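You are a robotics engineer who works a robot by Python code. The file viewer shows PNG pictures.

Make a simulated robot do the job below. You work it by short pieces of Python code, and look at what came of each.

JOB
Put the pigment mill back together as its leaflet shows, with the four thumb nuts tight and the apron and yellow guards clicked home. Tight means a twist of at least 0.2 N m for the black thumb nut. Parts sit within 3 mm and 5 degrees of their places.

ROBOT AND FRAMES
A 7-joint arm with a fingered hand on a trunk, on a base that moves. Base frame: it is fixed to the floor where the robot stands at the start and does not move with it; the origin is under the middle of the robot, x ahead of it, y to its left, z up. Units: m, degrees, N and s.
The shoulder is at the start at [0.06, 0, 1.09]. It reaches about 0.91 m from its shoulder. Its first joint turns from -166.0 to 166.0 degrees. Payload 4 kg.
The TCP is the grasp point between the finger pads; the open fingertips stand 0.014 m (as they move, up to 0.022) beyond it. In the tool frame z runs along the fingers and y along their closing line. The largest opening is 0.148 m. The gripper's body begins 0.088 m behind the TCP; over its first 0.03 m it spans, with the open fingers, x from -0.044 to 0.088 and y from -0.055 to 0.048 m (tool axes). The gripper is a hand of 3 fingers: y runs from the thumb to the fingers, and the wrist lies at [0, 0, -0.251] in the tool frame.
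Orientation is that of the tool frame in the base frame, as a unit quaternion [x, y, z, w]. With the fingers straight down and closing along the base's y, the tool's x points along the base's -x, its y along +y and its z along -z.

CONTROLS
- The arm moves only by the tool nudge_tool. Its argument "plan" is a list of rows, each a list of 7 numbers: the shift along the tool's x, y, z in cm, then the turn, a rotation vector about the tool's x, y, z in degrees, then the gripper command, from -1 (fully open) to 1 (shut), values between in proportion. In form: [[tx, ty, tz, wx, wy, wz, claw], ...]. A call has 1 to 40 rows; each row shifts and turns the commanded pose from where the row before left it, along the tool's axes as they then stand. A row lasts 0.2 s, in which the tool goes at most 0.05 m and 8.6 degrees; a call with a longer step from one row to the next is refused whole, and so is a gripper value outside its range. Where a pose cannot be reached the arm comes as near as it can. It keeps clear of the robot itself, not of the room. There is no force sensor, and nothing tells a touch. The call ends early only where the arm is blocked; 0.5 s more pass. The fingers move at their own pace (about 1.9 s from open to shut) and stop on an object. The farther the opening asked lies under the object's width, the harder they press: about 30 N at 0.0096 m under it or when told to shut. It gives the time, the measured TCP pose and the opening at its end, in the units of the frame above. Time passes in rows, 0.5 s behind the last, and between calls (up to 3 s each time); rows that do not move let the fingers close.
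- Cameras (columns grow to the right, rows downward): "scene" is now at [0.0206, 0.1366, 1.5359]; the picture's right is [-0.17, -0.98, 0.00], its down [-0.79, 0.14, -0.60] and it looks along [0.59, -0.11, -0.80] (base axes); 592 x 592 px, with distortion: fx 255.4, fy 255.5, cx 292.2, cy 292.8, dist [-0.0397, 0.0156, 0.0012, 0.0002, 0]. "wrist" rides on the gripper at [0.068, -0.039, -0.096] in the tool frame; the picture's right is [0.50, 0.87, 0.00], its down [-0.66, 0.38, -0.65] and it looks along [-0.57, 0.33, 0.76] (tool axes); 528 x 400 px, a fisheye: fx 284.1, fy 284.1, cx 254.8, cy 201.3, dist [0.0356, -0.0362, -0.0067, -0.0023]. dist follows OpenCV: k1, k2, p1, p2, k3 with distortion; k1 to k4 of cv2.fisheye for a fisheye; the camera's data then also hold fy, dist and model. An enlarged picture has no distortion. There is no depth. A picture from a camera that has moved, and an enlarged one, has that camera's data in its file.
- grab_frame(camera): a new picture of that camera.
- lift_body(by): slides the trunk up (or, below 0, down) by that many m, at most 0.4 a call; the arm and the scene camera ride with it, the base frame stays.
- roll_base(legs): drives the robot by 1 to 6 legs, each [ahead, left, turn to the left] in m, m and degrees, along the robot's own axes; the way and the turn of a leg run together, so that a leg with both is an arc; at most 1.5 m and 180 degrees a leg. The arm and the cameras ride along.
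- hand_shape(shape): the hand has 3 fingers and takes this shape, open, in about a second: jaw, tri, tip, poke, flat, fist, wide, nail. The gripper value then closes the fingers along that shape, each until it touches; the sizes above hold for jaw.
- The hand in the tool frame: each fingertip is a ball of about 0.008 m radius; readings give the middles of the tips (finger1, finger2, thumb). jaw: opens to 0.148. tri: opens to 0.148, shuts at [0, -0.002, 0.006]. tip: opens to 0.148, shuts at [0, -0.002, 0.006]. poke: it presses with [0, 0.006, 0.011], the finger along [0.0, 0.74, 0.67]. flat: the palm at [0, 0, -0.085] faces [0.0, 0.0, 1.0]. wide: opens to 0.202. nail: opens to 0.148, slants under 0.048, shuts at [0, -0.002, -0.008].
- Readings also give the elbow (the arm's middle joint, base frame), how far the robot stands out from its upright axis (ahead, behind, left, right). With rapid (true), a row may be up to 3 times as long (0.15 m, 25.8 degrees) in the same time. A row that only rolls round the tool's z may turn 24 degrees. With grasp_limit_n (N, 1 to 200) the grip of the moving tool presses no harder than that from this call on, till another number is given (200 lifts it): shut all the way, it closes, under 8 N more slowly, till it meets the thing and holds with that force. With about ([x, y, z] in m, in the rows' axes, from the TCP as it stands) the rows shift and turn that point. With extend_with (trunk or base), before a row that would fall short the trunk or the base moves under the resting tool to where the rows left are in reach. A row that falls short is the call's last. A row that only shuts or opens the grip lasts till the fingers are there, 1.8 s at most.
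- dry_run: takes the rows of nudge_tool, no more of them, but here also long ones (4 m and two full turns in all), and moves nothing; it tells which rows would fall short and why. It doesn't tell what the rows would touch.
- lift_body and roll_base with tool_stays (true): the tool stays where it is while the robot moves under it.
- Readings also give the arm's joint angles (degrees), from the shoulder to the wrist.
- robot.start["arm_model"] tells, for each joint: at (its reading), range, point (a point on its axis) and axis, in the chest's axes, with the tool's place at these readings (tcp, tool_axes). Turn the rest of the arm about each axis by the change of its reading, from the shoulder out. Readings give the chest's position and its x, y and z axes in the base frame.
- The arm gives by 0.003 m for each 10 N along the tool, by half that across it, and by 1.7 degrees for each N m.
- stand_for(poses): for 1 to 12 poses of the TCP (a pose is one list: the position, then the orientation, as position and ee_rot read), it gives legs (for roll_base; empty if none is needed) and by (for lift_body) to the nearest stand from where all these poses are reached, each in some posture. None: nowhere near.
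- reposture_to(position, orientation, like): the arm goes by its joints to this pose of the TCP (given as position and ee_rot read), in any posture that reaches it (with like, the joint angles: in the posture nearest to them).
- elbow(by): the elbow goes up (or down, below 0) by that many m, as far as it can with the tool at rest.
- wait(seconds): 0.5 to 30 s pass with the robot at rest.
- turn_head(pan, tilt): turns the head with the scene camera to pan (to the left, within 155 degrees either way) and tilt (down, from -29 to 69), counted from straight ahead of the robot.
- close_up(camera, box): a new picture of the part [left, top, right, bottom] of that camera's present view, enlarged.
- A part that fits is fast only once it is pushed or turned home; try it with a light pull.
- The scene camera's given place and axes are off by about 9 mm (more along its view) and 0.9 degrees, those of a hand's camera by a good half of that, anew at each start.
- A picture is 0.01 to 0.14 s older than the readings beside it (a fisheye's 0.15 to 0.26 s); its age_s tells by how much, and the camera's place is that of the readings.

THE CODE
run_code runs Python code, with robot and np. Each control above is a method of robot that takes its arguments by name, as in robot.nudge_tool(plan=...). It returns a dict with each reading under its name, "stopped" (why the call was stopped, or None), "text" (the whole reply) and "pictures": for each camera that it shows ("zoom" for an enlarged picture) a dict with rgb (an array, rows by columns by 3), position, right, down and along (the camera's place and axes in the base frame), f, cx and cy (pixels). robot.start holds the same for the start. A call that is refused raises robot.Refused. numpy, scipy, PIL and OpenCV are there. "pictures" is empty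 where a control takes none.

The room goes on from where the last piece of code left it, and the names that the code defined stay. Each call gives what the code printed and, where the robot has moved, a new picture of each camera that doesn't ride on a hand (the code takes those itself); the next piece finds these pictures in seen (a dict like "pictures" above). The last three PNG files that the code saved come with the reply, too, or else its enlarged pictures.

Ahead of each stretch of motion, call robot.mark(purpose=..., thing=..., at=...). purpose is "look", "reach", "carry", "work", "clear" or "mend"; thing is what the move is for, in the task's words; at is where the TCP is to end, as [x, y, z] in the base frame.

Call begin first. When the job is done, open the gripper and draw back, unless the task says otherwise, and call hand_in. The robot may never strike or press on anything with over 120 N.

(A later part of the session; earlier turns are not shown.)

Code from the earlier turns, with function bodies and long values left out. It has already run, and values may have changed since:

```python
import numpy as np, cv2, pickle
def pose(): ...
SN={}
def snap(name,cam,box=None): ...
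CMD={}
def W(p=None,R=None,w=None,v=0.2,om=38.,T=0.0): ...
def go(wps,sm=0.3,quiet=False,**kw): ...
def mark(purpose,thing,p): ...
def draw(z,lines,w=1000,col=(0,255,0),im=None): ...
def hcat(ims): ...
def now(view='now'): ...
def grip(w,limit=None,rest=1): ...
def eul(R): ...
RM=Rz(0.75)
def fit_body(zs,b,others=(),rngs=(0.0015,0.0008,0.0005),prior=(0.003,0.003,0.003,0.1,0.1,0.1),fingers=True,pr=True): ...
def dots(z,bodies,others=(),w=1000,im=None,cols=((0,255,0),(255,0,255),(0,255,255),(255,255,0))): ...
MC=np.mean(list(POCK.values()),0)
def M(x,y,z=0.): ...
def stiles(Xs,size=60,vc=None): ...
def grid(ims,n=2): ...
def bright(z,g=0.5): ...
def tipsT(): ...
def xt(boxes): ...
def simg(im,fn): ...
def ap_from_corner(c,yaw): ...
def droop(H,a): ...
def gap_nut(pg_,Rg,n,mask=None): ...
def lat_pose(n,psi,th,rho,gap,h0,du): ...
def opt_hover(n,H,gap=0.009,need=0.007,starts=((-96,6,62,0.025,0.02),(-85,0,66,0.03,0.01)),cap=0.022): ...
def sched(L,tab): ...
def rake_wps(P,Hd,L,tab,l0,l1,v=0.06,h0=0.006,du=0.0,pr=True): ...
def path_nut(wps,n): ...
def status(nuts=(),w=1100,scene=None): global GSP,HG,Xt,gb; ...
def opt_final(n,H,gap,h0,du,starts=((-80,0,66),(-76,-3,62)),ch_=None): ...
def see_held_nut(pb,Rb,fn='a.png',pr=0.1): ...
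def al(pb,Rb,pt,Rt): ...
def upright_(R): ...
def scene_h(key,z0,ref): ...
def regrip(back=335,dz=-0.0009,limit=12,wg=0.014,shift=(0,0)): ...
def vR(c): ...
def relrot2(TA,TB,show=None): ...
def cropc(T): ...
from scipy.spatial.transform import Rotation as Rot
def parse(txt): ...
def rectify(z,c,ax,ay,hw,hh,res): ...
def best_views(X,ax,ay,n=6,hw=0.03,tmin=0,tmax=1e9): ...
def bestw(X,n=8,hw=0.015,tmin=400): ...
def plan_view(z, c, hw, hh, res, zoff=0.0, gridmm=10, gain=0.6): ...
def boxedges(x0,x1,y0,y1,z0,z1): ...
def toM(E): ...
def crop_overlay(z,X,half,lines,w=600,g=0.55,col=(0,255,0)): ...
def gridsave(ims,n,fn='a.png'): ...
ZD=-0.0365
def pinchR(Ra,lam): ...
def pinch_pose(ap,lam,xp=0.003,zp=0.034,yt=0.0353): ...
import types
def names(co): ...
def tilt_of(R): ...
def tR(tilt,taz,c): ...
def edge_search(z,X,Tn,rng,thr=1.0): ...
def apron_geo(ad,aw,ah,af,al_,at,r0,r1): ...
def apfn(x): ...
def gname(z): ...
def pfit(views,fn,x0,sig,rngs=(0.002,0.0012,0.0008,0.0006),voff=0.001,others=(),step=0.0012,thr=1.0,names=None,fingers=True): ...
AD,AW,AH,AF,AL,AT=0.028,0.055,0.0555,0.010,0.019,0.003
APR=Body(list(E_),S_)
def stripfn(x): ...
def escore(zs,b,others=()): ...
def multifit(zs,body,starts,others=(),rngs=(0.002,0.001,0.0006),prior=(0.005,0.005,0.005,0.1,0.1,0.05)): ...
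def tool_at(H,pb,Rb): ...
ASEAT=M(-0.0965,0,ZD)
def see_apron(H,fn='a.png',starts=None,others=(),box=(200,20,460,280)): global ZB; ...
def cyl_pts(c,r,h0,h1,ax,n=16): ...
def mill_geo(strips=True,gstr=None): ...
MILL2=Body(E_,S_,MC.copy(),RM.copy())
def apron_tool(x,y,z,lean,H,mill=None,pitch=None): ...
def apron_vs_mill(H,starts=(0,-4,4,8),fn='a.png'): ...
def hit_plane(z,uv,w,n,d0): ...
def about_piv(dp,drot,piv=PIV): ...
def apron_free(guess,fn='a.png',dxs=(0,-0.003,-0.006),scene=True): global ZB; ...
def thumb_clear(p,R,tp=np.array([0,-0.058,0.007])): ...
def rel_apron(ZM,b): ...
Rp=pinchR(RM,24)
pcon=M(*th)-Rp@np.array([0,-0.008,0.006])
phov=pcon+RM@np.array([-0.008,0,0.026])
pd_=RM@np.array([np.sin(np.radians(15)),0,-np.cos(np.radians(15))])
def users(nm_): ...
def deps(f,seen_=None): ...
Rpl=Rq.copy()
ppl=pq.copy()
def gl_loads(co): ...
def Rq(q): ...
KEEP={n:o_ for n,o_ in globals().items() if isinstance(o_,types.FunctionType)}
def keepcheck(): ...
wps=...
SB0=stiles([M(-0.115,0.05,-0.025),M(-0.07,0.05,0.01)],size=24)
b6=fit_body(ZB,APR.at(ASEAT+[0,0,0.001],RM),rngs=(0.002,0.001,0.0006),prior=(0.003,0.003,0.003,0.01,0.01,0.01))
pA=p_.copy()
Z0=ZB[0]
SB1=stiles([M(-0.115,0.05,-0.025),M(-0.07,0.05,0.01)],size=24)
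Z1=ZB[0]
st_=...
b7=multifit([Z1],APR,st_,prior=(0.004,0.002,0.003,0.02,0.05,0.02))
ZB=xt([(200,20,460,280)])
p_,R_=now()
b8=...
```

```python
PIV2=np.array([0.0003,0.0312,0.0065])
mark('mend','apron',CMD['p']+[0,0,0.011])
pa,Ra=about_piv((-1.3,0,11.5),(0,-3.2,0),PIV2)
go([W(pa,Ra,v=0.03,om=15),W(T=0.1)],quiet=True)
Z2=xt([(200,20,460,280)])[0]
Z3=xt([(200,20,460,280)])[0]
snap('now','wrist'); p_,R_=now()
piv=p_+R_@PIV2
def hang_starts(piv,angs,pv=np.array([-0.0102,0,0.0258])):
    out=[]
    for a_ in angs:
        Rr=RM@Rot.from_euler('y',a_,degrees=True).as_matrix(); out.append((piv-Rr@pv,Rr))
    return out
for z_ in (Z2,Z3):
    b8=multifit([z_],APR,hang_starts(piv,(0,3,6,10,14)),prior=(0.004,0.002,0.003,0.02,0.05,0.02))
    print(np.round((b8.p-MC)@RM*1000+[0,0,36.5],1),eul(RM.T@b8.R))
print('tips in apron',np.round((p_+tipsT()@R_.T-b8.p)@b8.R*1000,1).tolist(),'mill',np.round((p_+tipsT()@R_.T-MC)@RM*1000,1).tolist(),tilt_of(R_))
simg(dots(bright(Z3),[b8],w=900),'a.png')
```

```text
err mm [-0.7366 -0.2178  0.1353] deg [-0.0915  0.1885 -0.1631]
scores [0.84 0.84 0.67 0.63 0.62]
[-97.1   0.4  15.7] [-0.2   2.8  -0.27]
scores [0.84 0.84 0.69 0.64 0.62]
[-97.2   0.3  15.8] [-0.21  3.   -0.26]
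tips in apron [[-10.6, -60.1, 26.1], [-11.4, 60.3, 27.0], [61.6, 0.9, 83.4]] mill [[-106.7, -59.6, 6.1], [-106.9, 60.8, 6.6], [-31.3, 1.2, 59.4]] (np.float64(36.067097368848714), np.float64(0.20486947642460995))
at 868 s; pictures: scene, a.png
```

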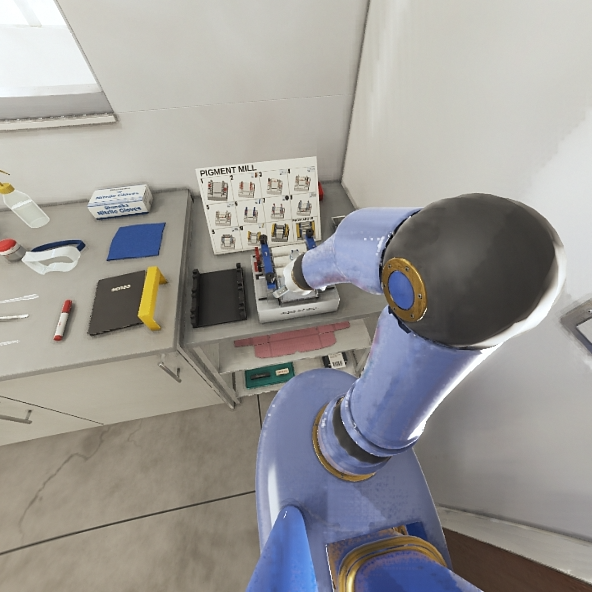

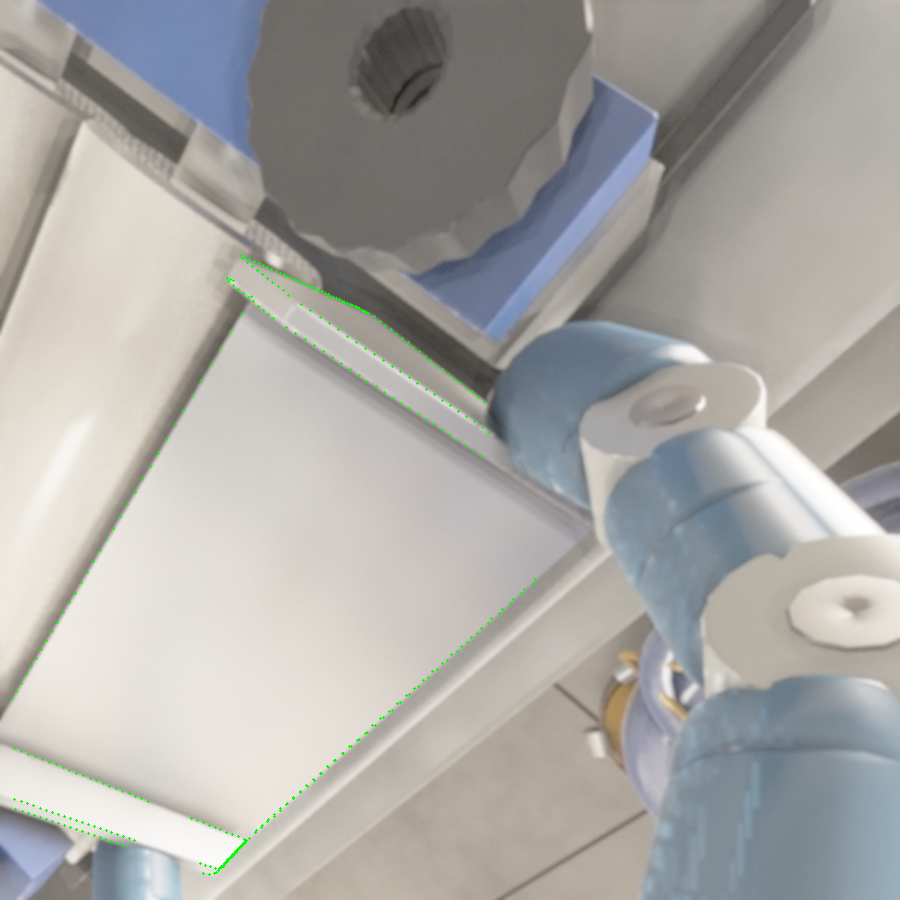

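```python
pa,Ra=about_piv((0.3,-0.2,-8),(0.1,0,0.1),PIV2); pb_,Rb_=about_piv((0.6,-0.2,-20.5),(0.1,0,0.1),PIV2)
go([W(pa,Ra,v=0.02),W(pb_,Rb_,v=0.02),W(T=0.2)])
Z2=xt([(200,20,460,280)])[0]; ZB=[Z2]
SB2=stiles([M(-0.115,0.05,-0.025),M(-0.07,0.05,0.01)],size=24)
snap('now','wrist'); p_,R_=now(); piv=p_+R_@PIV2
b8=multifit([Z2],APR,hang_starts(piv,(0,3))+[(ASEAT+[0,0,dz_],RM) for dz_ in (0.001,0.004)],prior=(0.004,0.002,0.003,0.02,0.05,0.02))
print(np.round((b8.p-MC)@RM*1000+[0,0,36.5],1),eul(RM.T@b8.R))
print('tips in apron',np.round((p_+tipsT()@R_.T-b8.p)@b8.R*1000,1).tolist(),'mill',np.round((p_+tipsT()@R_.T-MC)@RM*1000,1).tolist(),tilt_of(R_))
simg(hcat([dots(bright(Z2),[b8],w=640)]+[draw(bright(z_,0.8),[],w=640) for z_ in SB2]),'a.png')
```

```text
err mm [-1.7324 -0.4518  2.6348] deg [-0.1917  0.1872 -0.2629]
t 872.0 stopped None p [ 0.6026 -0.1912  0.9674] z [ 0.5879  0.0048 -0.8089] y [-0.8089 -0.0092 -0.5879] w 0.117 jaw
  q [53.3, 7.4, 64.7, 144.5, -107.3, 12.2, -67.7] elbow [ 0.2598 -0.2609  1.4187] tips [[0.0614, 0.0271, 0.0061], [-0.06, 0.0262, 0.0061], [-0.0007, -0.0624, 0.0076]]
scores [0.54 0.51 0.39 0.37]
[-94.4  -0.6   5.1] [-0.22 -3.06  0.36]
tips in apron [[-9.9, -60.9, 20.7], [-8.0, 60.5, 21.4], [66.6, 0.4, 68.2]] mill [[-105.1, -61.5, -11.1], [-103.9, 59.9, -10.7], [-31.6, 0.4, 40.2]] (np.float64(35.98220299996685), np.float64(0.43990811711037353))
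at 873 s; pictures: scene, a.png
```

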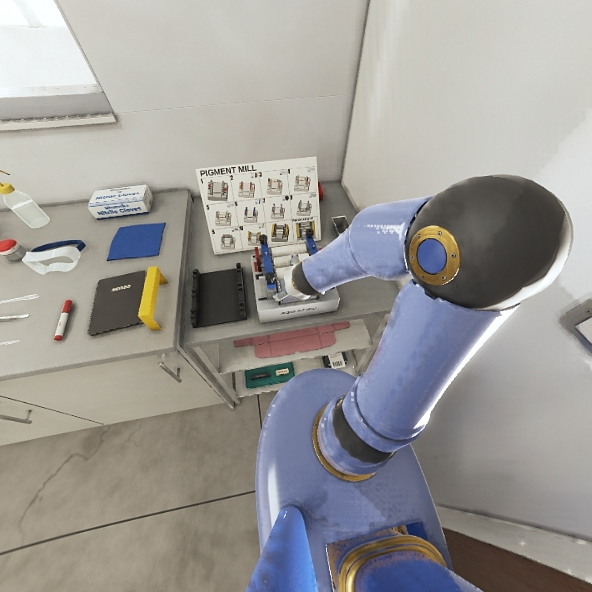

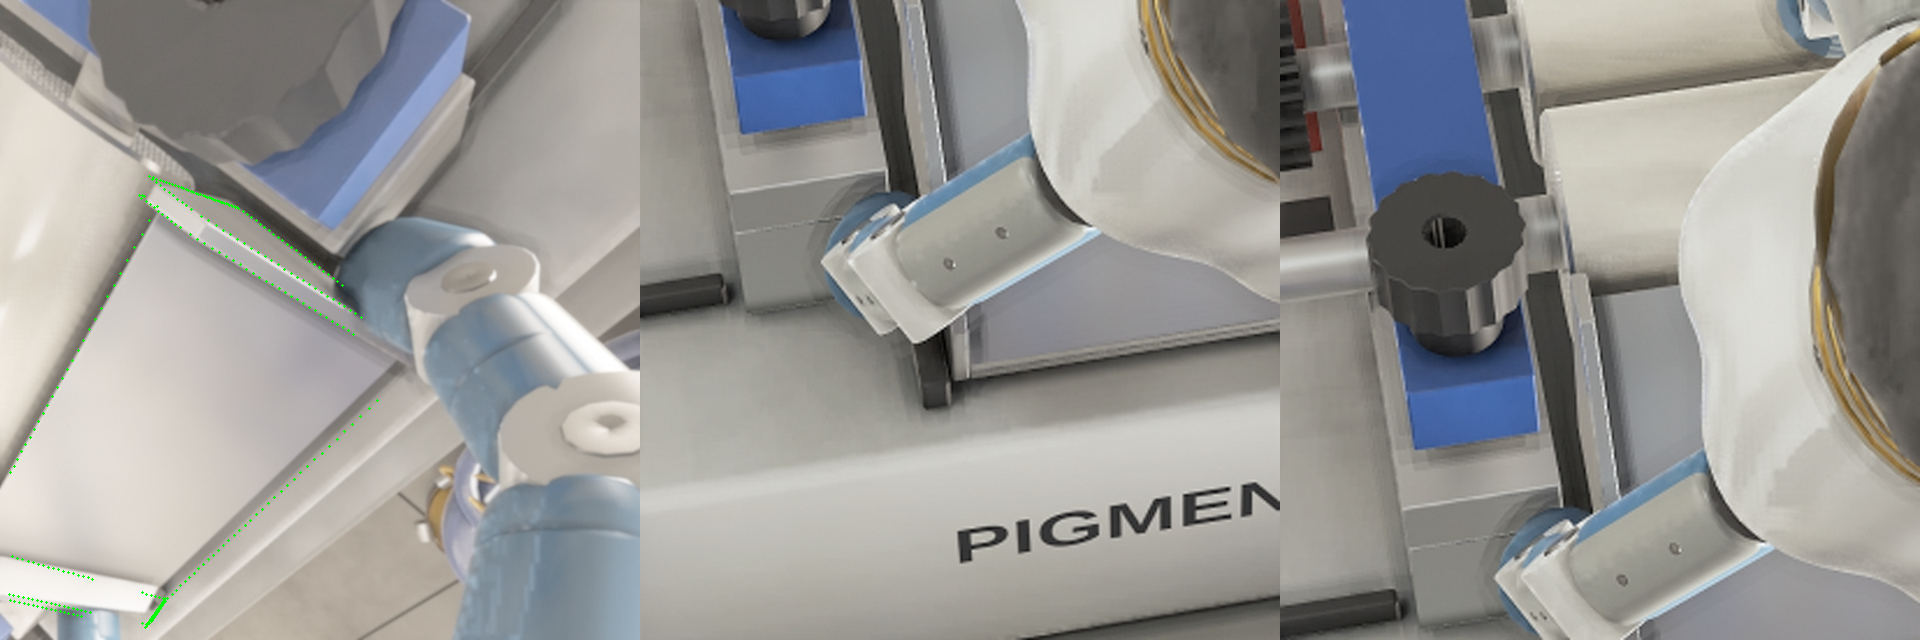

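```python
st_=[(ASEAT+RM@np.array([dx_,0,dz_]),RM@Rot.from_euler('y',a_,degrees=True).as_matrix()) for dx_ in (0.001,0.004,0.007) for dz_ in (0.004,0.007) for a_ in (-5,-9)]
b8=multifit([Z2],APR,st_,prior=(0.004,0.002,0.003,0.02,0.05,0.02))
print(np.round((b8.p-MC)@RM*1000+[0,0,36.5],1),eul(RM.T@b8.R))
print('tips in apron',np.round((p_+tipsT()@R_.T-b8.p)@b8.R*1000,1).tolist())
print('bottom edges',np.round((b8.p+np.array([[0.028,0,0],[-0.028,0,0]])@b8.R.T-MC)@RM*1000+[0,0,36.5],1))
bs=fit_body(SB2,MILL2,others=[b8],rngs=(0.002,0.001,0.0006),prior=(0.003,0.003,0.003,0.004,0.004,0.01))
simg(hcat([dots(bright(Z2),[b8],w=660)]+[dots(bright(z_,0.8),[bs,b8.at(b8.p+bs.p-MC,b8.R)],w=660) for z_ in SB2]),'a.png')
```

```text
scores [0.86 0.86 0.71 0.7  0.68 0.67]
[-90.2  -0.4   4.7] [ 0.07 -8.93 -0.26]
tips in apron [[-11.3, -61.2, 22.8], [-10.6, 60.2, 22.9], [69.0, 1.1, 62.0]]
bottom edges [[ -62.5   -0.5    9.1]
 [-117.8   -0.2    0.4]]
fit: n [300, 333] moved mm [-1.48 -0.03  1.31] deg [ 0.15  0.26 -0.12] sd [0.36 0.03 0.49] [0.04 0.04 0.02] cost 0.35
at 873 s; pictures: a.png
```

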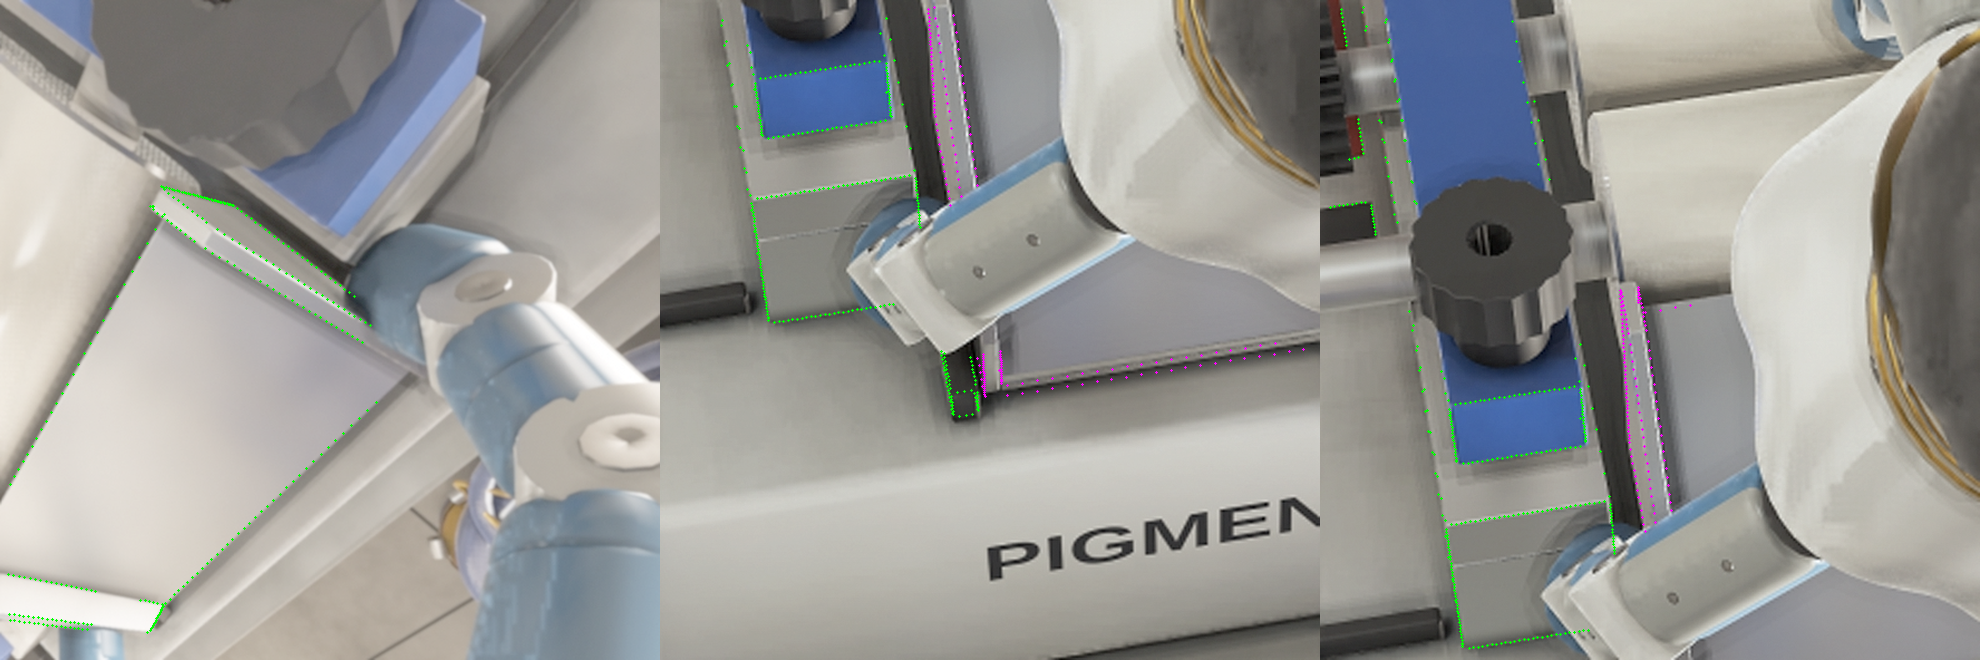

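```python
mark('mend','apron',CMD['p']+[-0.0045,0,0.0137])
pa,Ra=about_piv((-2.5,0.2,5),(0,-0.2,0),PIV2); pb_,Rb_=about_piv((-4.3,0.4,14.5),(0,-0.5,0.1),PIV2)
go([W(pa,Ra,v=0.03),W(pb_,Rb_,v=0.03),W(T=0.1)],quiet=True)
Z2=xt([(200,20,460,280)])[0]; snap('now','wrist'); p_,R_=now(); Z3=xt([(200,20,460,280)])[0]
tl=tipsT(); piv=p_+R_@(tl[0]+tl[1])/2
PV=np.array([-0.011,0,0.023])
for z_ in (Z2,Z3):
    b8=multifit([z_],APR,hang_starts(piv,(-9,-6,-3,0),PV),prior=(0.004,0.002,0.003,0.02,0.05,0.02))
    print(np.round((b8.p-MC)@RM*1000+[0,0,36.5],1),eul(RM.T@b8.R))
print('tips in apron',np.round((p_+tipsT()@R_.T-b8.p)@b8.R*1000,1).tolist(),'mill',np.round((p_+tipsT()@R_.T-MC)@RM*1000,1).tolist(),tilt_of(R_),tl)
simg(dots(bright(Z3),[b8],w=900),'a.png')
```

```text
err mm [-0.2934  0.6121  0.5495] deg [-0.3139  0.2606 -0.3867]
scores [0.86 0.86 0.86 0.71]
[-95.8  -0.6  14. ] [-0.23 -1.84 -0.2 ]
scores [0.86 0.86 0.86 0.71]
[-95.9  -0.6  13.9] [-0.25 -1.61 -0.17]
tips in apron [[-10.6, -61.8, 23.5], [-9.8, 60.3, 23.3], [64.7, 0.6, 75.5]] mill [[-107.3, -62.3, 0.9], [-106.2, 59.8, 0.1], [-33.3, 0.1, 54.7]] (np.float64(36.420897750361014), np.float64(0.2648984258100085)) [[ 0.0619  0.029   0.0073]
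 [-0.0602  0.0287  0.008 ]
 [-0.0007 -0.0624  0.0076]]
at 876 s; pictures: scene, a.png
```

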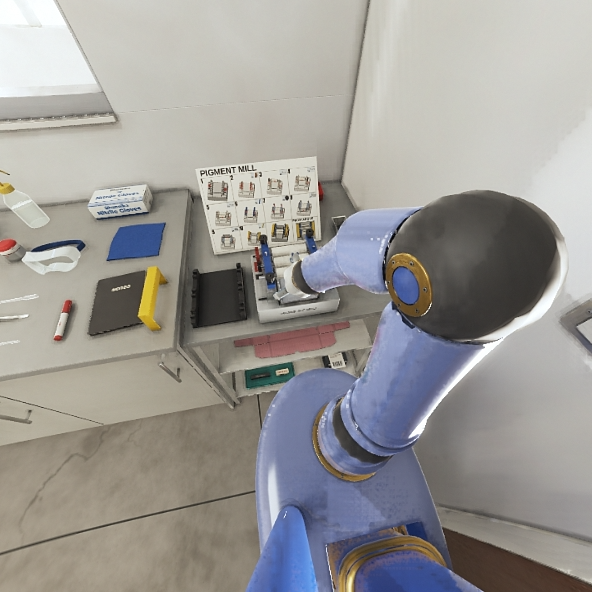

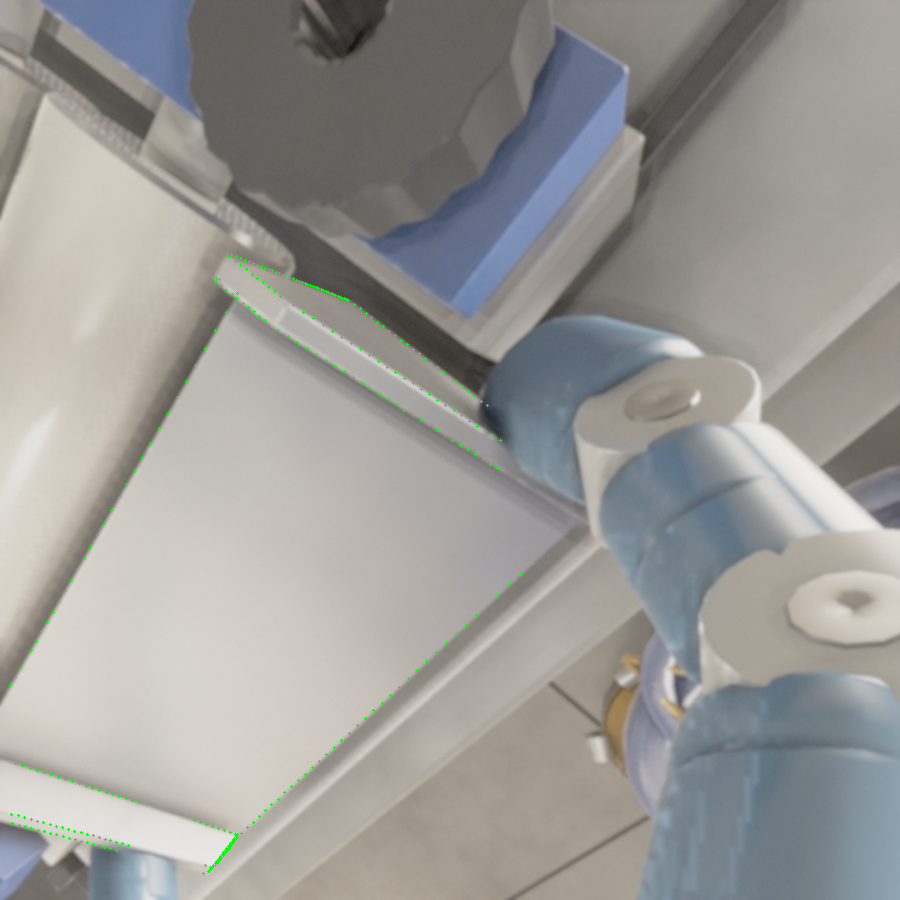

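```python
ZB=xt([(200,20,460,280)]); ZM=xt([(215,20,415,160),(120,110,280,290)])
b8=multifit(ZB,APR,[(b8.p,b8.R),(b8.p-[0.001,0,0],b8.R@Rot.from_euler('y',2,degrees=True).as_matrix())],prior=(0.004,0.002,0.003,0.02,0.05,0.02))
print(np.round((b8.p-MC)@RM*1000+[0,0,36.5],1),eul(RM.T@b8.R))
bm,ba=rel_apron(ZM,b8)
simg(hcat([dots(bright(z_),[bm,ba],w=950) for z_ in ZM]),'a.png')
```

```text
scores [0.86 0.86]
[-95.9  -0.5  13.8] [-0.26 -1.58 -0.16]
scores [0.76 0.75 0.75 0.71 0.54 0.51]
mill off [ 0.     -0.0004  0.0002] [ 0.06 -0.25  0.7 ] apron in mill [-96.   -0.3  14. ] [-0.3  -1.44 -0.07]
at 878 s; pictures: a.png
```

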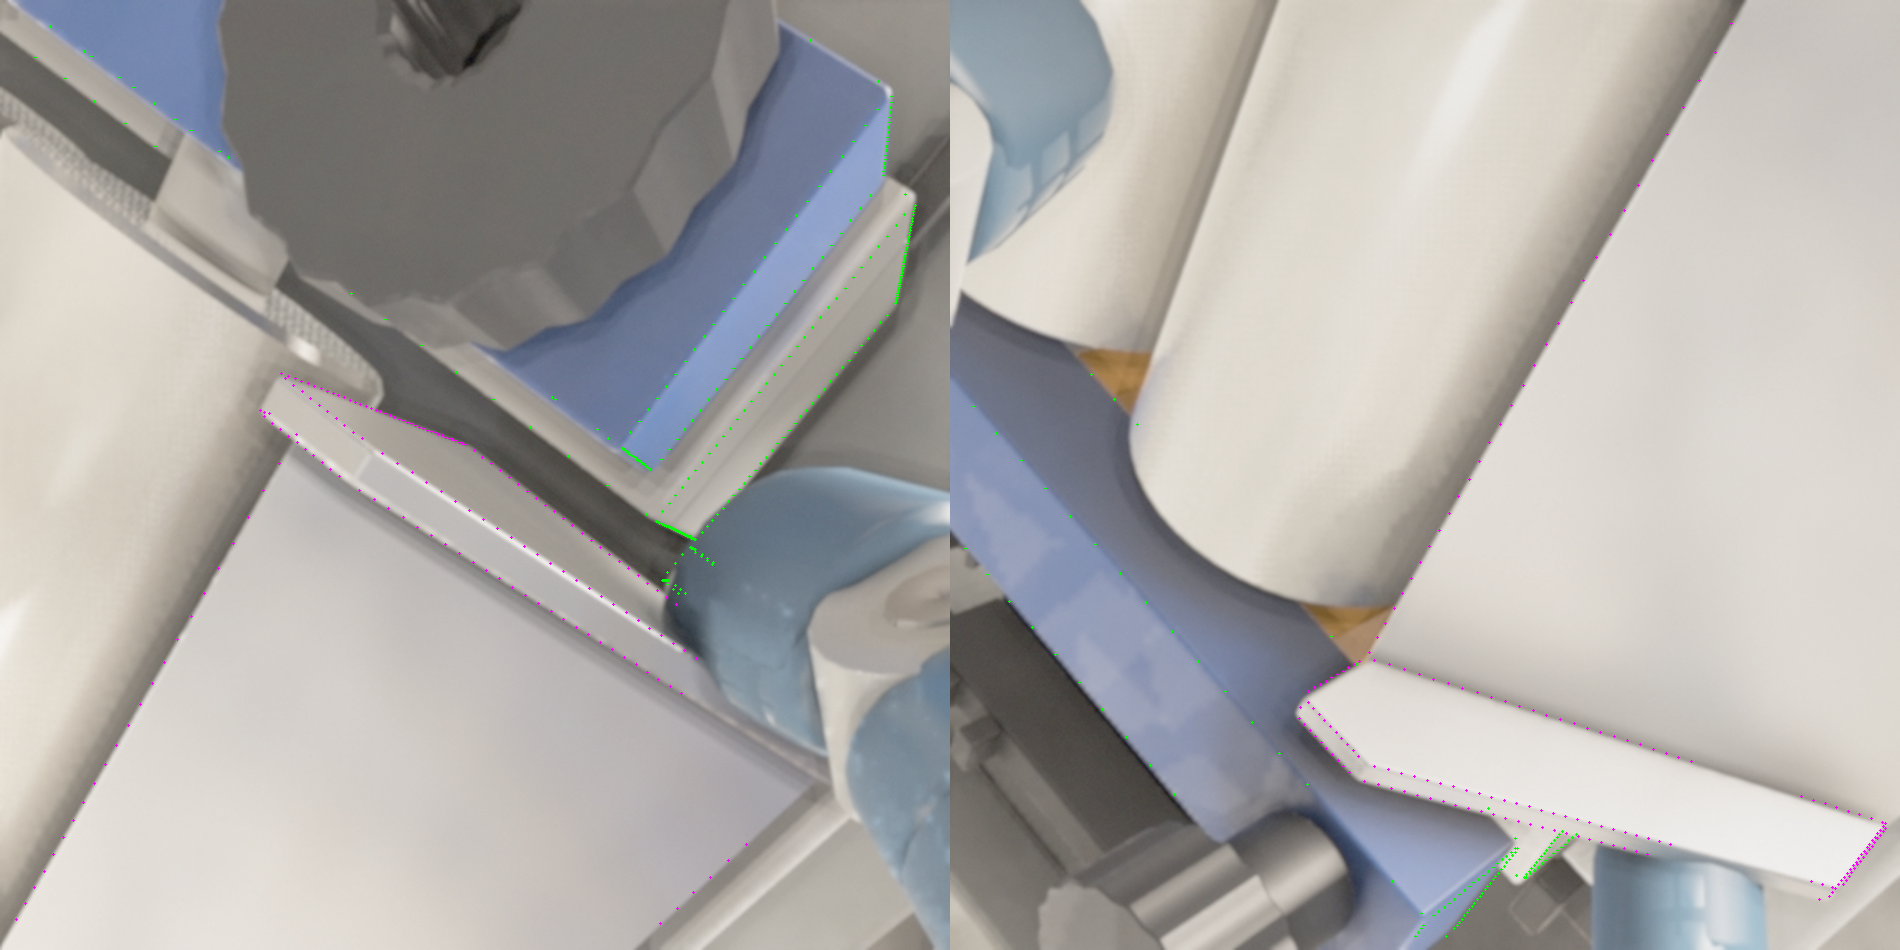

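```python
mark('mend','apron',CMD['p']+[-0.002,0,-0.018])
pa,Ra=about_piv((-2.3,0.3,-2.0),(0.2,0,0.1),PIV2); pb_,Rb_=about_piv((-2.1,0.3,-9),(0.2,0,0.1),PIV2); pc_,Rc_=about_piv((-1.6,0.3,-18),(0.2,0,0.1),PIV2)
go([W(pa,Ra,v=0.015),W(pb_,Rb_,v=0.02),W(pc_,Rc_,v=0.02),W(T=0.2)])
def where_apron(fn='a.png',hs=(0.001,0.004),angs=(0,-4)):
    global ZB
    ZB=xt([(200,20,460,280)]); ZM=xt([(215,20,415,160),(120,110,280,290)]); snap('now','wrist'); p_,R_=now()
    SB=stiles([M(-0.115,0.05,-0.025)],size=24)
    st_=[(ASEAT+RM@np.array([dx_,0,dz_]),RM@Rot.from_euler('y',a_,degrees=True).as_matrix()) for dx_ in (-0.001,0.002) for dz_ in hs for a_ in angs]
    b=multifit(ZB,APR,st_,prior=(0.004,0.002,0.003,0.02,0.05,0.02))
    print('read frame',np.round((b.p-MC)@RM*1000+[0,0,36.5],1),eul(RM.T@b.R))
    bm,ba=rel_apron(ZM,b)
    print('tips in apron',np.round((p_+tipsT()@R_.T-b.p)@b.R*1000,1).tolist(),'thumb',thumb_clear(p_,R_,tipsT()[2]),'err',(p_-CMD['p'])*1000)
    simg(hcat([dots(bright(ZB[0]),[b],w=800),draw(bright(SB[0],0.8),[],w=800)]),fn)
    return b,SB[0]
b8,SB3=where_apron()
```

```text
err mm [-0.5914  0.5623  2.1484] deg [-0.1839  0.2012  0.0563]
t 879.9 stopped None p [ 0.5976 -0.1895  0.9636] z [ 0.5946  0.0131 -0.8039] y [-0.8038 -0.0143 -0.5948] w 0.118 jaw
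  q [55.4, 7.2, 66.4, 146.0, -116.7, 12.2, -58.7] elbow [ 0.2613 -0.2594  1.4222] tips [[0.0601, 0.0258, 0.0072], [-0.0603, 0.0255, 0.0071], [-0.0007, -0.0624, 0.0076]]
scores [0.84 0.64 0.6  0.56 0.54 0.53]
read frame [-97.   -1.3   2. ] [0.07 0.78 0.35]
scores [0.76 0.7  0.63 0.59 0.56 0.53]
mill off [ 0.0002 -0.0011  0.0009] [ 0.05 -0.27  0.7 ] apron in mill [-97.3  -0.3   1.5] [0.01 0.84 0.44]
tips in apron [[-10.2, -59.7, 22.0], [-10.0, 60.7, 22.7], [60.3, 0.9, 75.3]] thumb (array([-35.7,  -0.1,  40. ]), [np.float64(1.8), np.float64(16.6)]) err [-0.7304 -1.4716  4.3561]
at 881 s; pictures: scene, a.png
```

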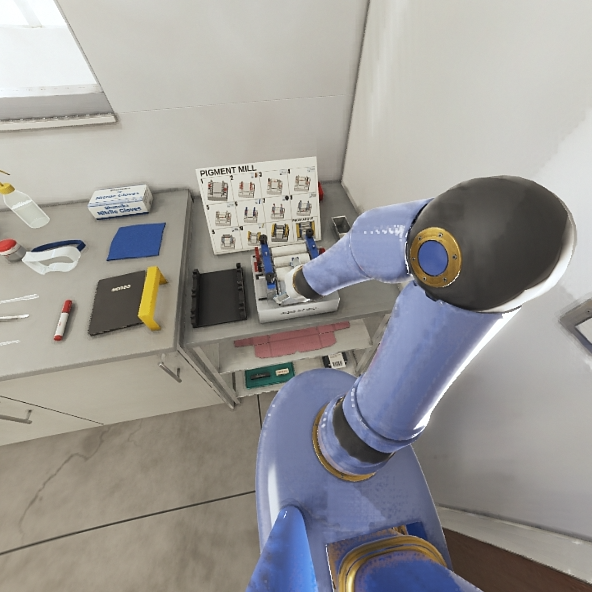

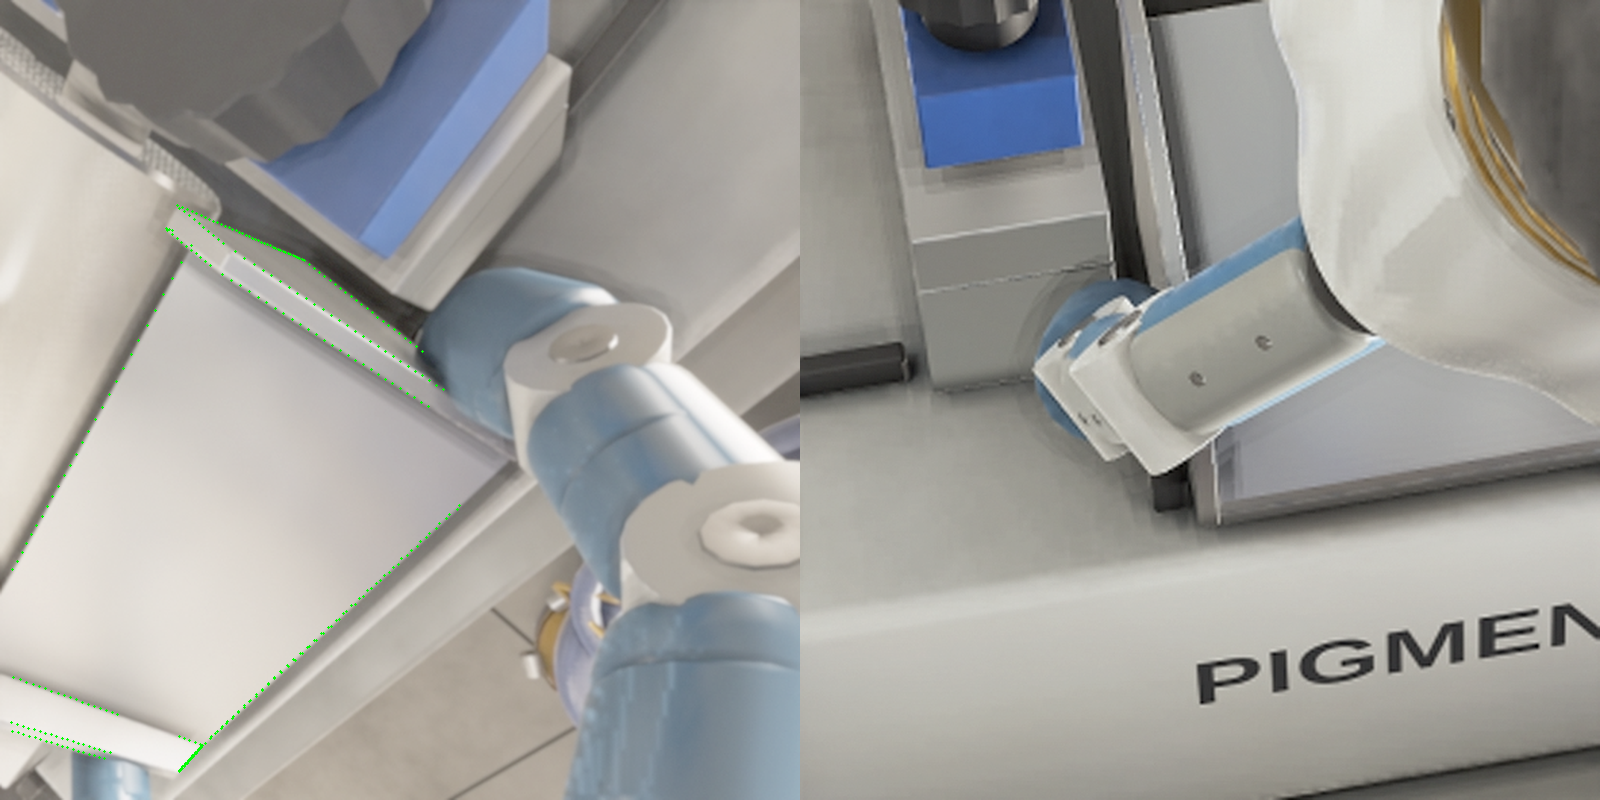

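```python
from collections import defaultdict
byt=defaultdict(list)
for k,z_ in SN.items():
    if z_['st']['t']>810 and z_.get('box') is not None: byt[z_['st']['t']].append((k,tuple(z_['box'])))
for t_ in sorted(byt): print(t_,byt[t_])
```

```text
812.5 [('x789520872', (200, 20, 460, 280)), ('x387262317', (215, 20, 415, 160)), ('x594445183', (120, 130, 280, 290)), ('s264_11', (260, 279, 300, 319)), ('s264_12', (296, 273, 336, 313))]
818.1 [('x175819948', (200, 20, 460, 280)), ('s264_13', (260, 279, 300, 319)), ('s264_14', (296, 273, 336, 313))]
824.5 [('x415640816', (200, 20, 460, 280)), ('s264_15', (260, 279, 300, 319)), ('s264_16', (296, 273, 336, 313))]
833.9 [('x658788416', (200, 20, 460, 280)), ('s264_17', (260, 279, 300, 319)), ('s264_18', (296, 273, 336, 313)), ('x384520289', (215, 20, 415, 160)), ('x537660929', (120, 110, 280, 290))]
844.2 [('x848481203', (200, 20, 460, 280)), ('s264_19', (260, 279, 300, 319)), ('s264_20', (296, 273, 336, 313)), ('x512043964', (215, 20, 415, 160)), ('x833876563', (120, 110, 280, 290))]
848.0 [('s264_21', (269, 289, 293, 313)), ('s264_22', (303, 283, 327, 307)), ('s264_23', (267, 269, 291, 293)), ('x65988454', (130, 40, 430, 340))]
851.6 [('s264_24', (269, 288, 293, 312)), ('s264_25', (302, 283, 326, 307)), ('s264_26', (266, 269, 290, 293)), ('x152760215', (130, 40, 430, 340))]
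855.7 [('s264_27', (269, 288, 293, 312)), ('s264_28', (267, 269, 291, 293)), ('x962796203', (200, 20, 460, 280))]
862.1 [('s264_29', (269, 288, 293, 312)), ('s264_30', (267, 269, 291, 293)), ('x924981139', (200, 20, 460, 280)), ('x160241767', (200, 20, 460, 280))]
867.2 [('x970674171', (200, 20, 460, 280)), ('x804705492', (200, 20, 460, 280))]
872.0 [('x223924276', (200, 20, 460, 280)), ('s264_31', (269, 288, 293, 312)), ('s264_32', (267, 269, 291, 293))]
874.7 [('x136711903', (200, 20, 460, 280)), ('x512183638', (200, 20, 460, 280)), ('x182195604', (200, 20, 460, 280)), ('x886015077', (215, 20, 415, 160)), ('x345826503', (120, 110, 280, 290))]
879.9 [('x721556322', (200, 20, 460, 280)), ('x322594883', (215, 20, 415, 160)), ('x883076228', (120, 110, 280, 290)), ('s264_33', (269, 288, 293, 312))]
at 881 s; pictures: none, as the robot has not moved
```

```python
ME,MS=mill_geo(); ME=[e for e in ME if not (min(e[0][2],e[1][2])>0.01)]   # rails and strips, no caps
ME=np.array(ME); AE,AS_=apron_geo(AD,AW,AH,AF,AL,AT,0.0042,0.046)
def joint_fn(x):
    R=Rot.from_euler('zy',[x[4],x[3]],degrees=True).as_matrix(); p=np.array([x[0],x[1],ZD+x[2]])
    E=np.concatenate([ME,p+AE@R.T]); S=[np.array(s) for s in MS]+[p+s@R.T for s in AS_]
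    return MC+E@RM.T,[MC+s@RM.T for s in S]
for t_,x0 in ((818.1,-0.1068),(848.0,-0.0968),(851.6,-0.0968),(855.7,-0.0968),(879.9,-0.0972)):
    vs=[SN[k] for k,b_ in byt[t_]]
    print(t_)
    xj,oj=pfit(vs,joint_fn,[x0,0,0.0007,0,0],[0.003,0.002,0.003,1,1],rngs=(0.0015,0.001,0.0006,0.0005),names='x y h pitch yaw'.split(),voff=0.0012)
```

```text
818.1
n [797, 407, 176] med res mm 0.12
x=-0.1064(0.0001) y=0.0005(0.0001) h=0.0005(0.0002) pitch=0.6429(0.1240) yaw=-0.1212(0.0765)
{'s818.1': [0.1, 0.3, -0.2], 'w818.1': [-0.5, -0.0, -0.6]}
848.0
n [457, 99, 524, 639] med res mm 0.10
x=-0.0969(0.0001) y=0.0002(0.0000) h=0.0017(0.0003) pitch=0.3658(0.1533) yaw=-0.1791(0.0774)
{'s848.0': [-0.1, 0.1, 0.1], 'w848.0': [0.9, 0.7, -1.6]}
851.6
n [546, 108, 586, 586] med res mm 0.11
x=-0.0970(0.0001) y=0.0001(0.0000) h=0.0016(0.0003) pitch=0.7597(0.2068) yaw=-0.1092(0.0767)
{'s851.6': [0.0, 0.2, -0.1], 'w851.6': [0.3, 0.3, -0.4]}
855.7
n [341, 457, 542] med res mm 0.12
x=-0.0970(0.0001) y=-0.0002(0.0001) h=0.0006(0.0003) pitch=2.2688(0.3571) yaw=0.2715(0.1002)
{'s855.7': [0.8, 0.2, -1.0], 'w855.7': [0.0, -0.2, -0.1]}
879.9
n [685, 374, 274, 389] med res mm 0.10
x=-0.0973(0.0001) y=-0.0001(0.0001) h=0.0014(0.0003) pitch=0.7274(0.1112) yaw=0.3068(0.0594)
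{'s879.9': [0.8, 0.3, -1.0], 'w879.9': [0.3, -1.1, 0.6]}
at 881 s; pictures: none, as the robot has not moved
```

```python
mark('work','apron',CMD['p']+[0,0,0.007])
pa,Ra=about_piv((-0.7,0,7.0),(0,0,0),PIV2)
go([W(pa,Ra,v=0.015),W(T=0.2)])
b8,SB4=where_apron(hs=(0.001,0.004),angs=(0,3))
```

```text
err mm [ 1.0486  0.1761 -1.0516] deg [ 0.006   0.0297 -0.0519]
t 882.8 stopped None p [ 0.5985 -0.1899  0.9674] z [ 0.5971  0.0147 -0.8021] y [-0.802  -0.0108 -0.5972] w 0.1191 jaw
  q [56.0, 5.6, 66.7, 145.9, -116.6, 10.7, -58.3] elbow [ 0.2518 -0.2541  1.4229] tips [[0.0605, 0.0281, 0.0065], [-0.0596, 0.0292, 0.0069], [-0.0007, -0.0624, 0.0076]]
scores [0.84 0.84 0.78 0.72 0.71 0.71]
read frame [-96.8   0.2   0.9] [-0.02  0.67  0.27]
scores [0.77 0.77 0.77 0.77 0.72 0.68]
mill off [ 0.0001  0.0002 -0.0006] [ 0.07 -0.25  0.64] apron in mill [-97.1  -0.2   1.7] [-0.08  0.69  0.44]
tips in apron [[-11.2, -60.1, 24.4], [-11.7, 60.0, 23.9], [61.4, 0.8, 78.7]] thumb (array([-34.5,   1.4,  42.4]), [np.float64(4.4), np.float64(17.3)]) err [ 1.2913  0.0901 -0.4948]
at 884 s; pictures: scene, a.png
```

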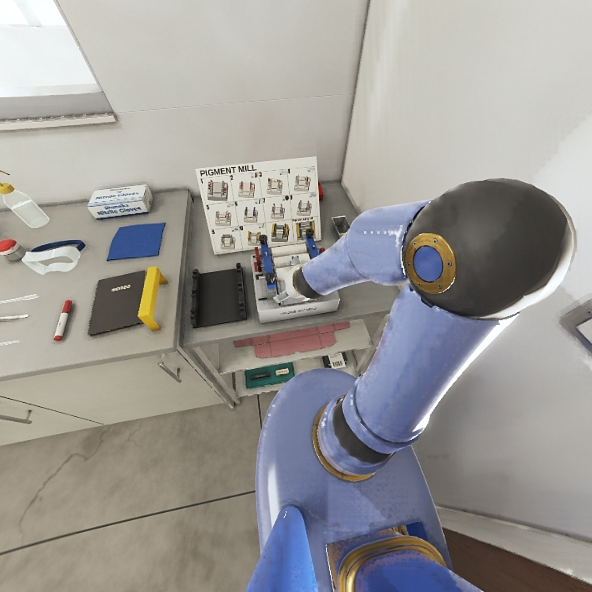

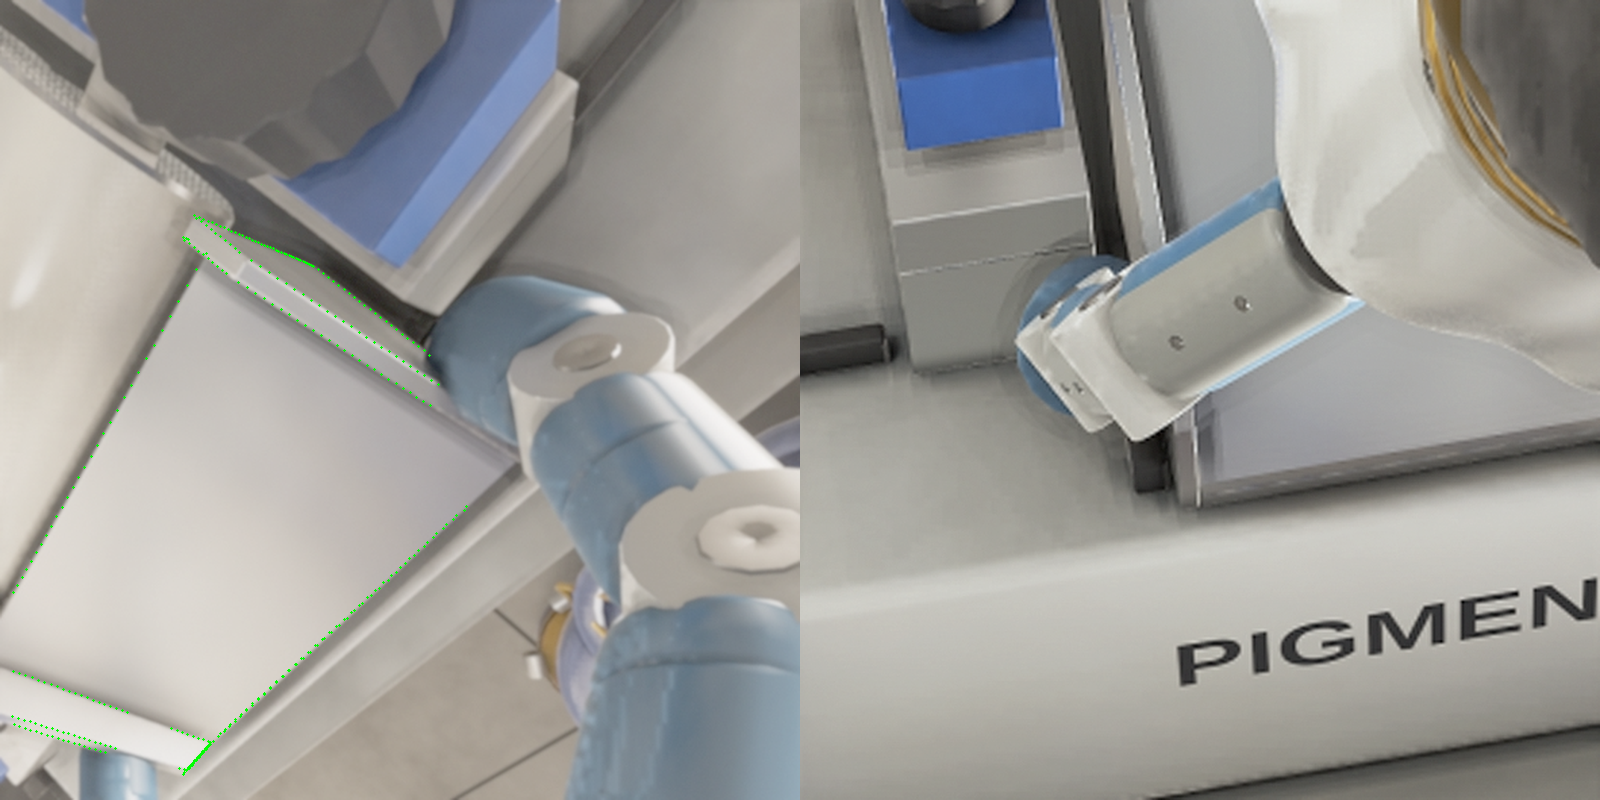

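```python
pa,Ra=about_piv((-0.3,0,3.0),(0,0,0),PIV2)
go([W(pa,Ra,v=0.015),W(T=0.2)])
b8,SB5=where_apron(hs=(0.001,0.004),angs=(0,3))
```

```text
err mm [-1.8054  1.2299 -0.3516] deg [ 0.0293  0.0021 -0.1201]
t 887.2 stopped None p [ 0.5954 -0.1889  0.9711] z [ 0.5975  0.0143 -0.8018] y [-0.8017 -0.0096 -0.5976] w 0.1203 jaw
  q [56.1, 3.7, 66.4, 145.8, -115.5, 8.8, -58.8] elbow [ 0.2476 -0.242   1.4262] tips [[0.0606, 0.0292, 0.0064], [-0.0596, 0.0292, 0.0069], [-0.0007, -0.0624, 0.0076]]
scores [0.46 0.39 0.39 0.38 0.36 0.36]
read frame [-97.3   0.8   5.3] [-0.05 -0.6  -0.36]
scores [0.75 0.75 0.75 0.74 0.73 0.73]
mill off [ 0.      0.0006 -0.0008] [ 0.15 -0.25  0.68] apron in mill [-98.    0.2   6.2] [-0.1   0.84 -0.11]
tips in apron [[-12.5, -59.9, 23.0], [-13.5, 60.3, 23.5], [61.7, 1.8, 76.3]] thumb (array([-36.4,   2.3,  45.7]), [np.float64(7.2), np.float64(21.1)]) err [-0.4021  1.095   0.0117]
at 889 s; pictures: scene, a.png
```

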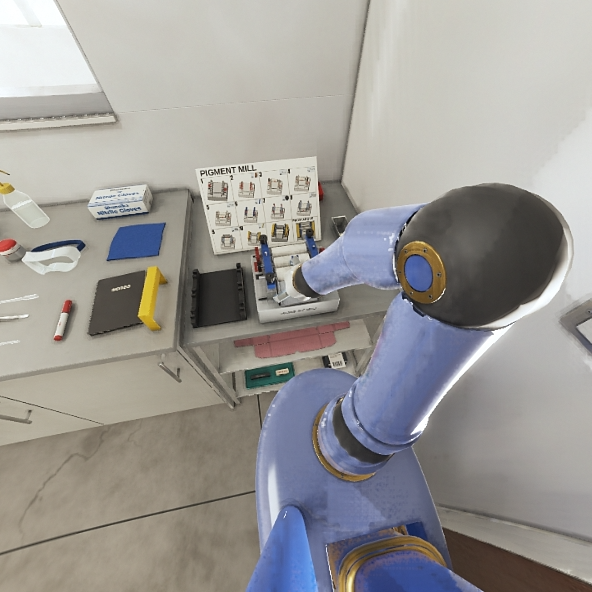

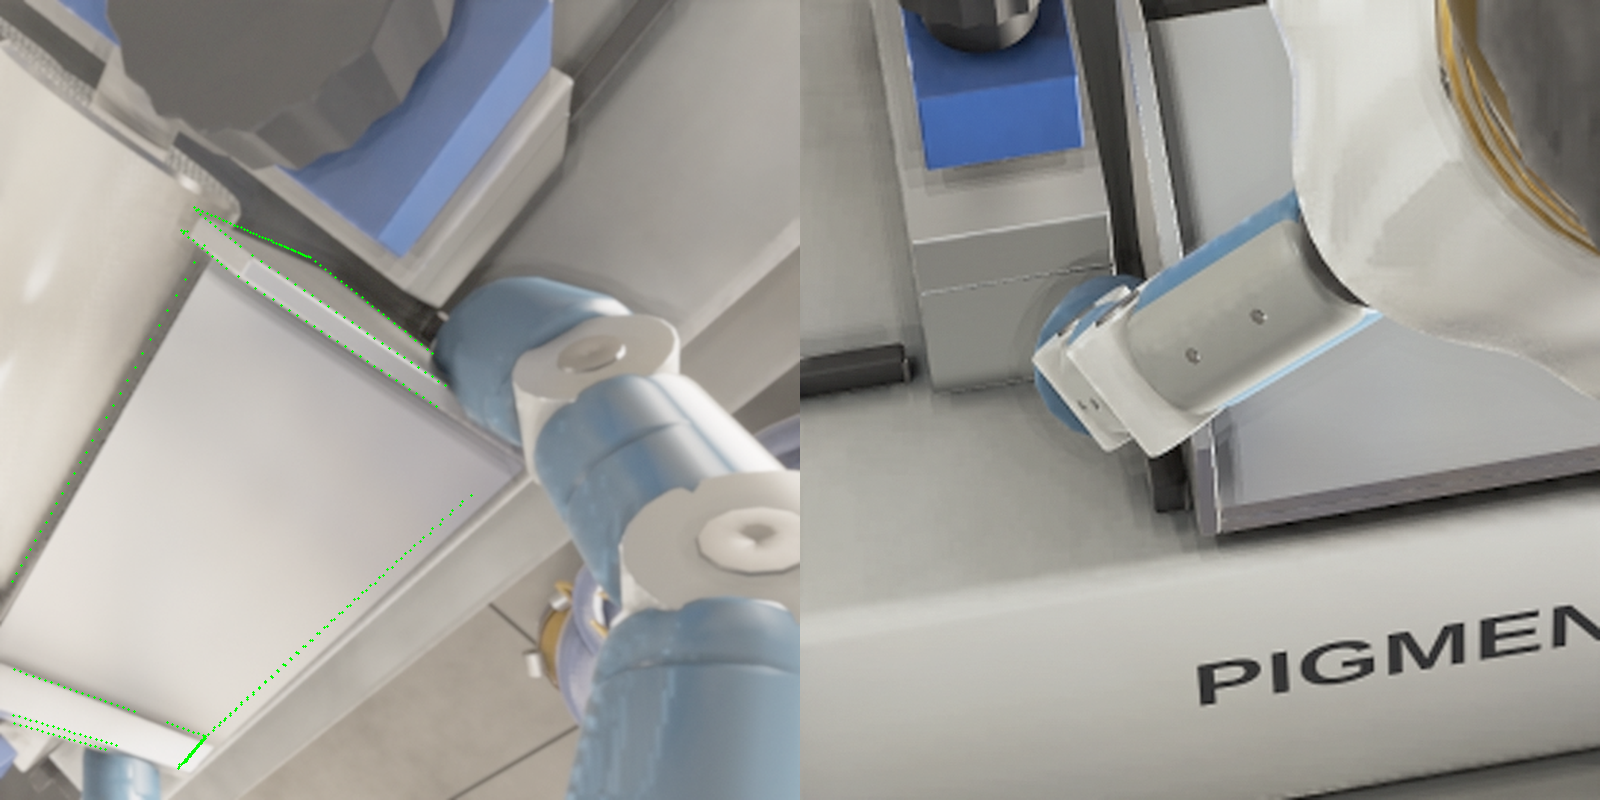

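```python
snap('now','wrist'); p_,R_=now(); tl=tipsT(); piv=p_+R_@(tl[0]+tl[1])/2
PV=np.array([-0.0112,0,0.024])
b8=multifit(ZB,APR,hang_starts(piv,(2,4,6,8),PV),prior=(0.004,0.002,0.003,0.02,0.05,0.02))
print(np.round((b8.p-MC)@RM*1000+[0,0,36.5],1),eul(RM.T@b8.R), np.round((piv-MC)@RM*1000,1), np.round((piv-b8.p)@b8.R*1000,1))
mark('mend','apron',CMD['p']+[0,0,0.015])
pa,Ra=about_piv((1.2,-0.3,15.0),(0,-0.3,0),PIV2)
go([W(pa,Ra,v=0.03),W(T=0.1)],quiet=True)
ZB=xt([(200,20,460,280)]); ZM=xt([(215,20,415,160),(120,110,280,290)]); snap('now','wrist'); p_,R_=now(); tl=tipsT(); piv=p_+R_@(tl[0]+tl[1])/2
b8=multifit(ZB,APR,hang_starts(piv,(0,2,4,6,9),PV),prior=(0.004,0.002,0.003,0.02,0.05,0.02))
print(np.round((b8.p-MC)@RM*1000+[0,0,36.5],1),eul(RM.T@b8.R), np.round((piv-MC)@RM*1000,1), np.round((piv-b8.p)@b8.R*1000,1))
bm,ba=rel_apron(ZM,b8)
simg(dots(bright(ZB[0]),[b8],w=900),'a.png')
```

```text
scores [0.83 0.83 0.73 0.73]
[-100.6    1.1    3.8] [0.09 2.44 0.25] [-110.5    1.1   -8.1] [-10.9   0.1  24.1]
err mm [1.9375 0.6369 0.1381] deg [-0.128  -0.2499 -0.0818]
scores [0.82 0.82 0.81 0.8  0.79]
[-99.4   0.9  19.5] [0.15 4.08 0.21] [-108.7    1.     7.9] [-11.1   0.3  24.2]
scores [0.59 0.55 0.55 0.51 0.5  0.5 ]
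mill off [ 0.0007  0.0005 -0.0029] [ 0.15 -0.16  0.73] apron in mill [-100.1    0.3   22.5] [-0.04  4.14  0.25]
at 893 s; pictures: scene, a.png
```

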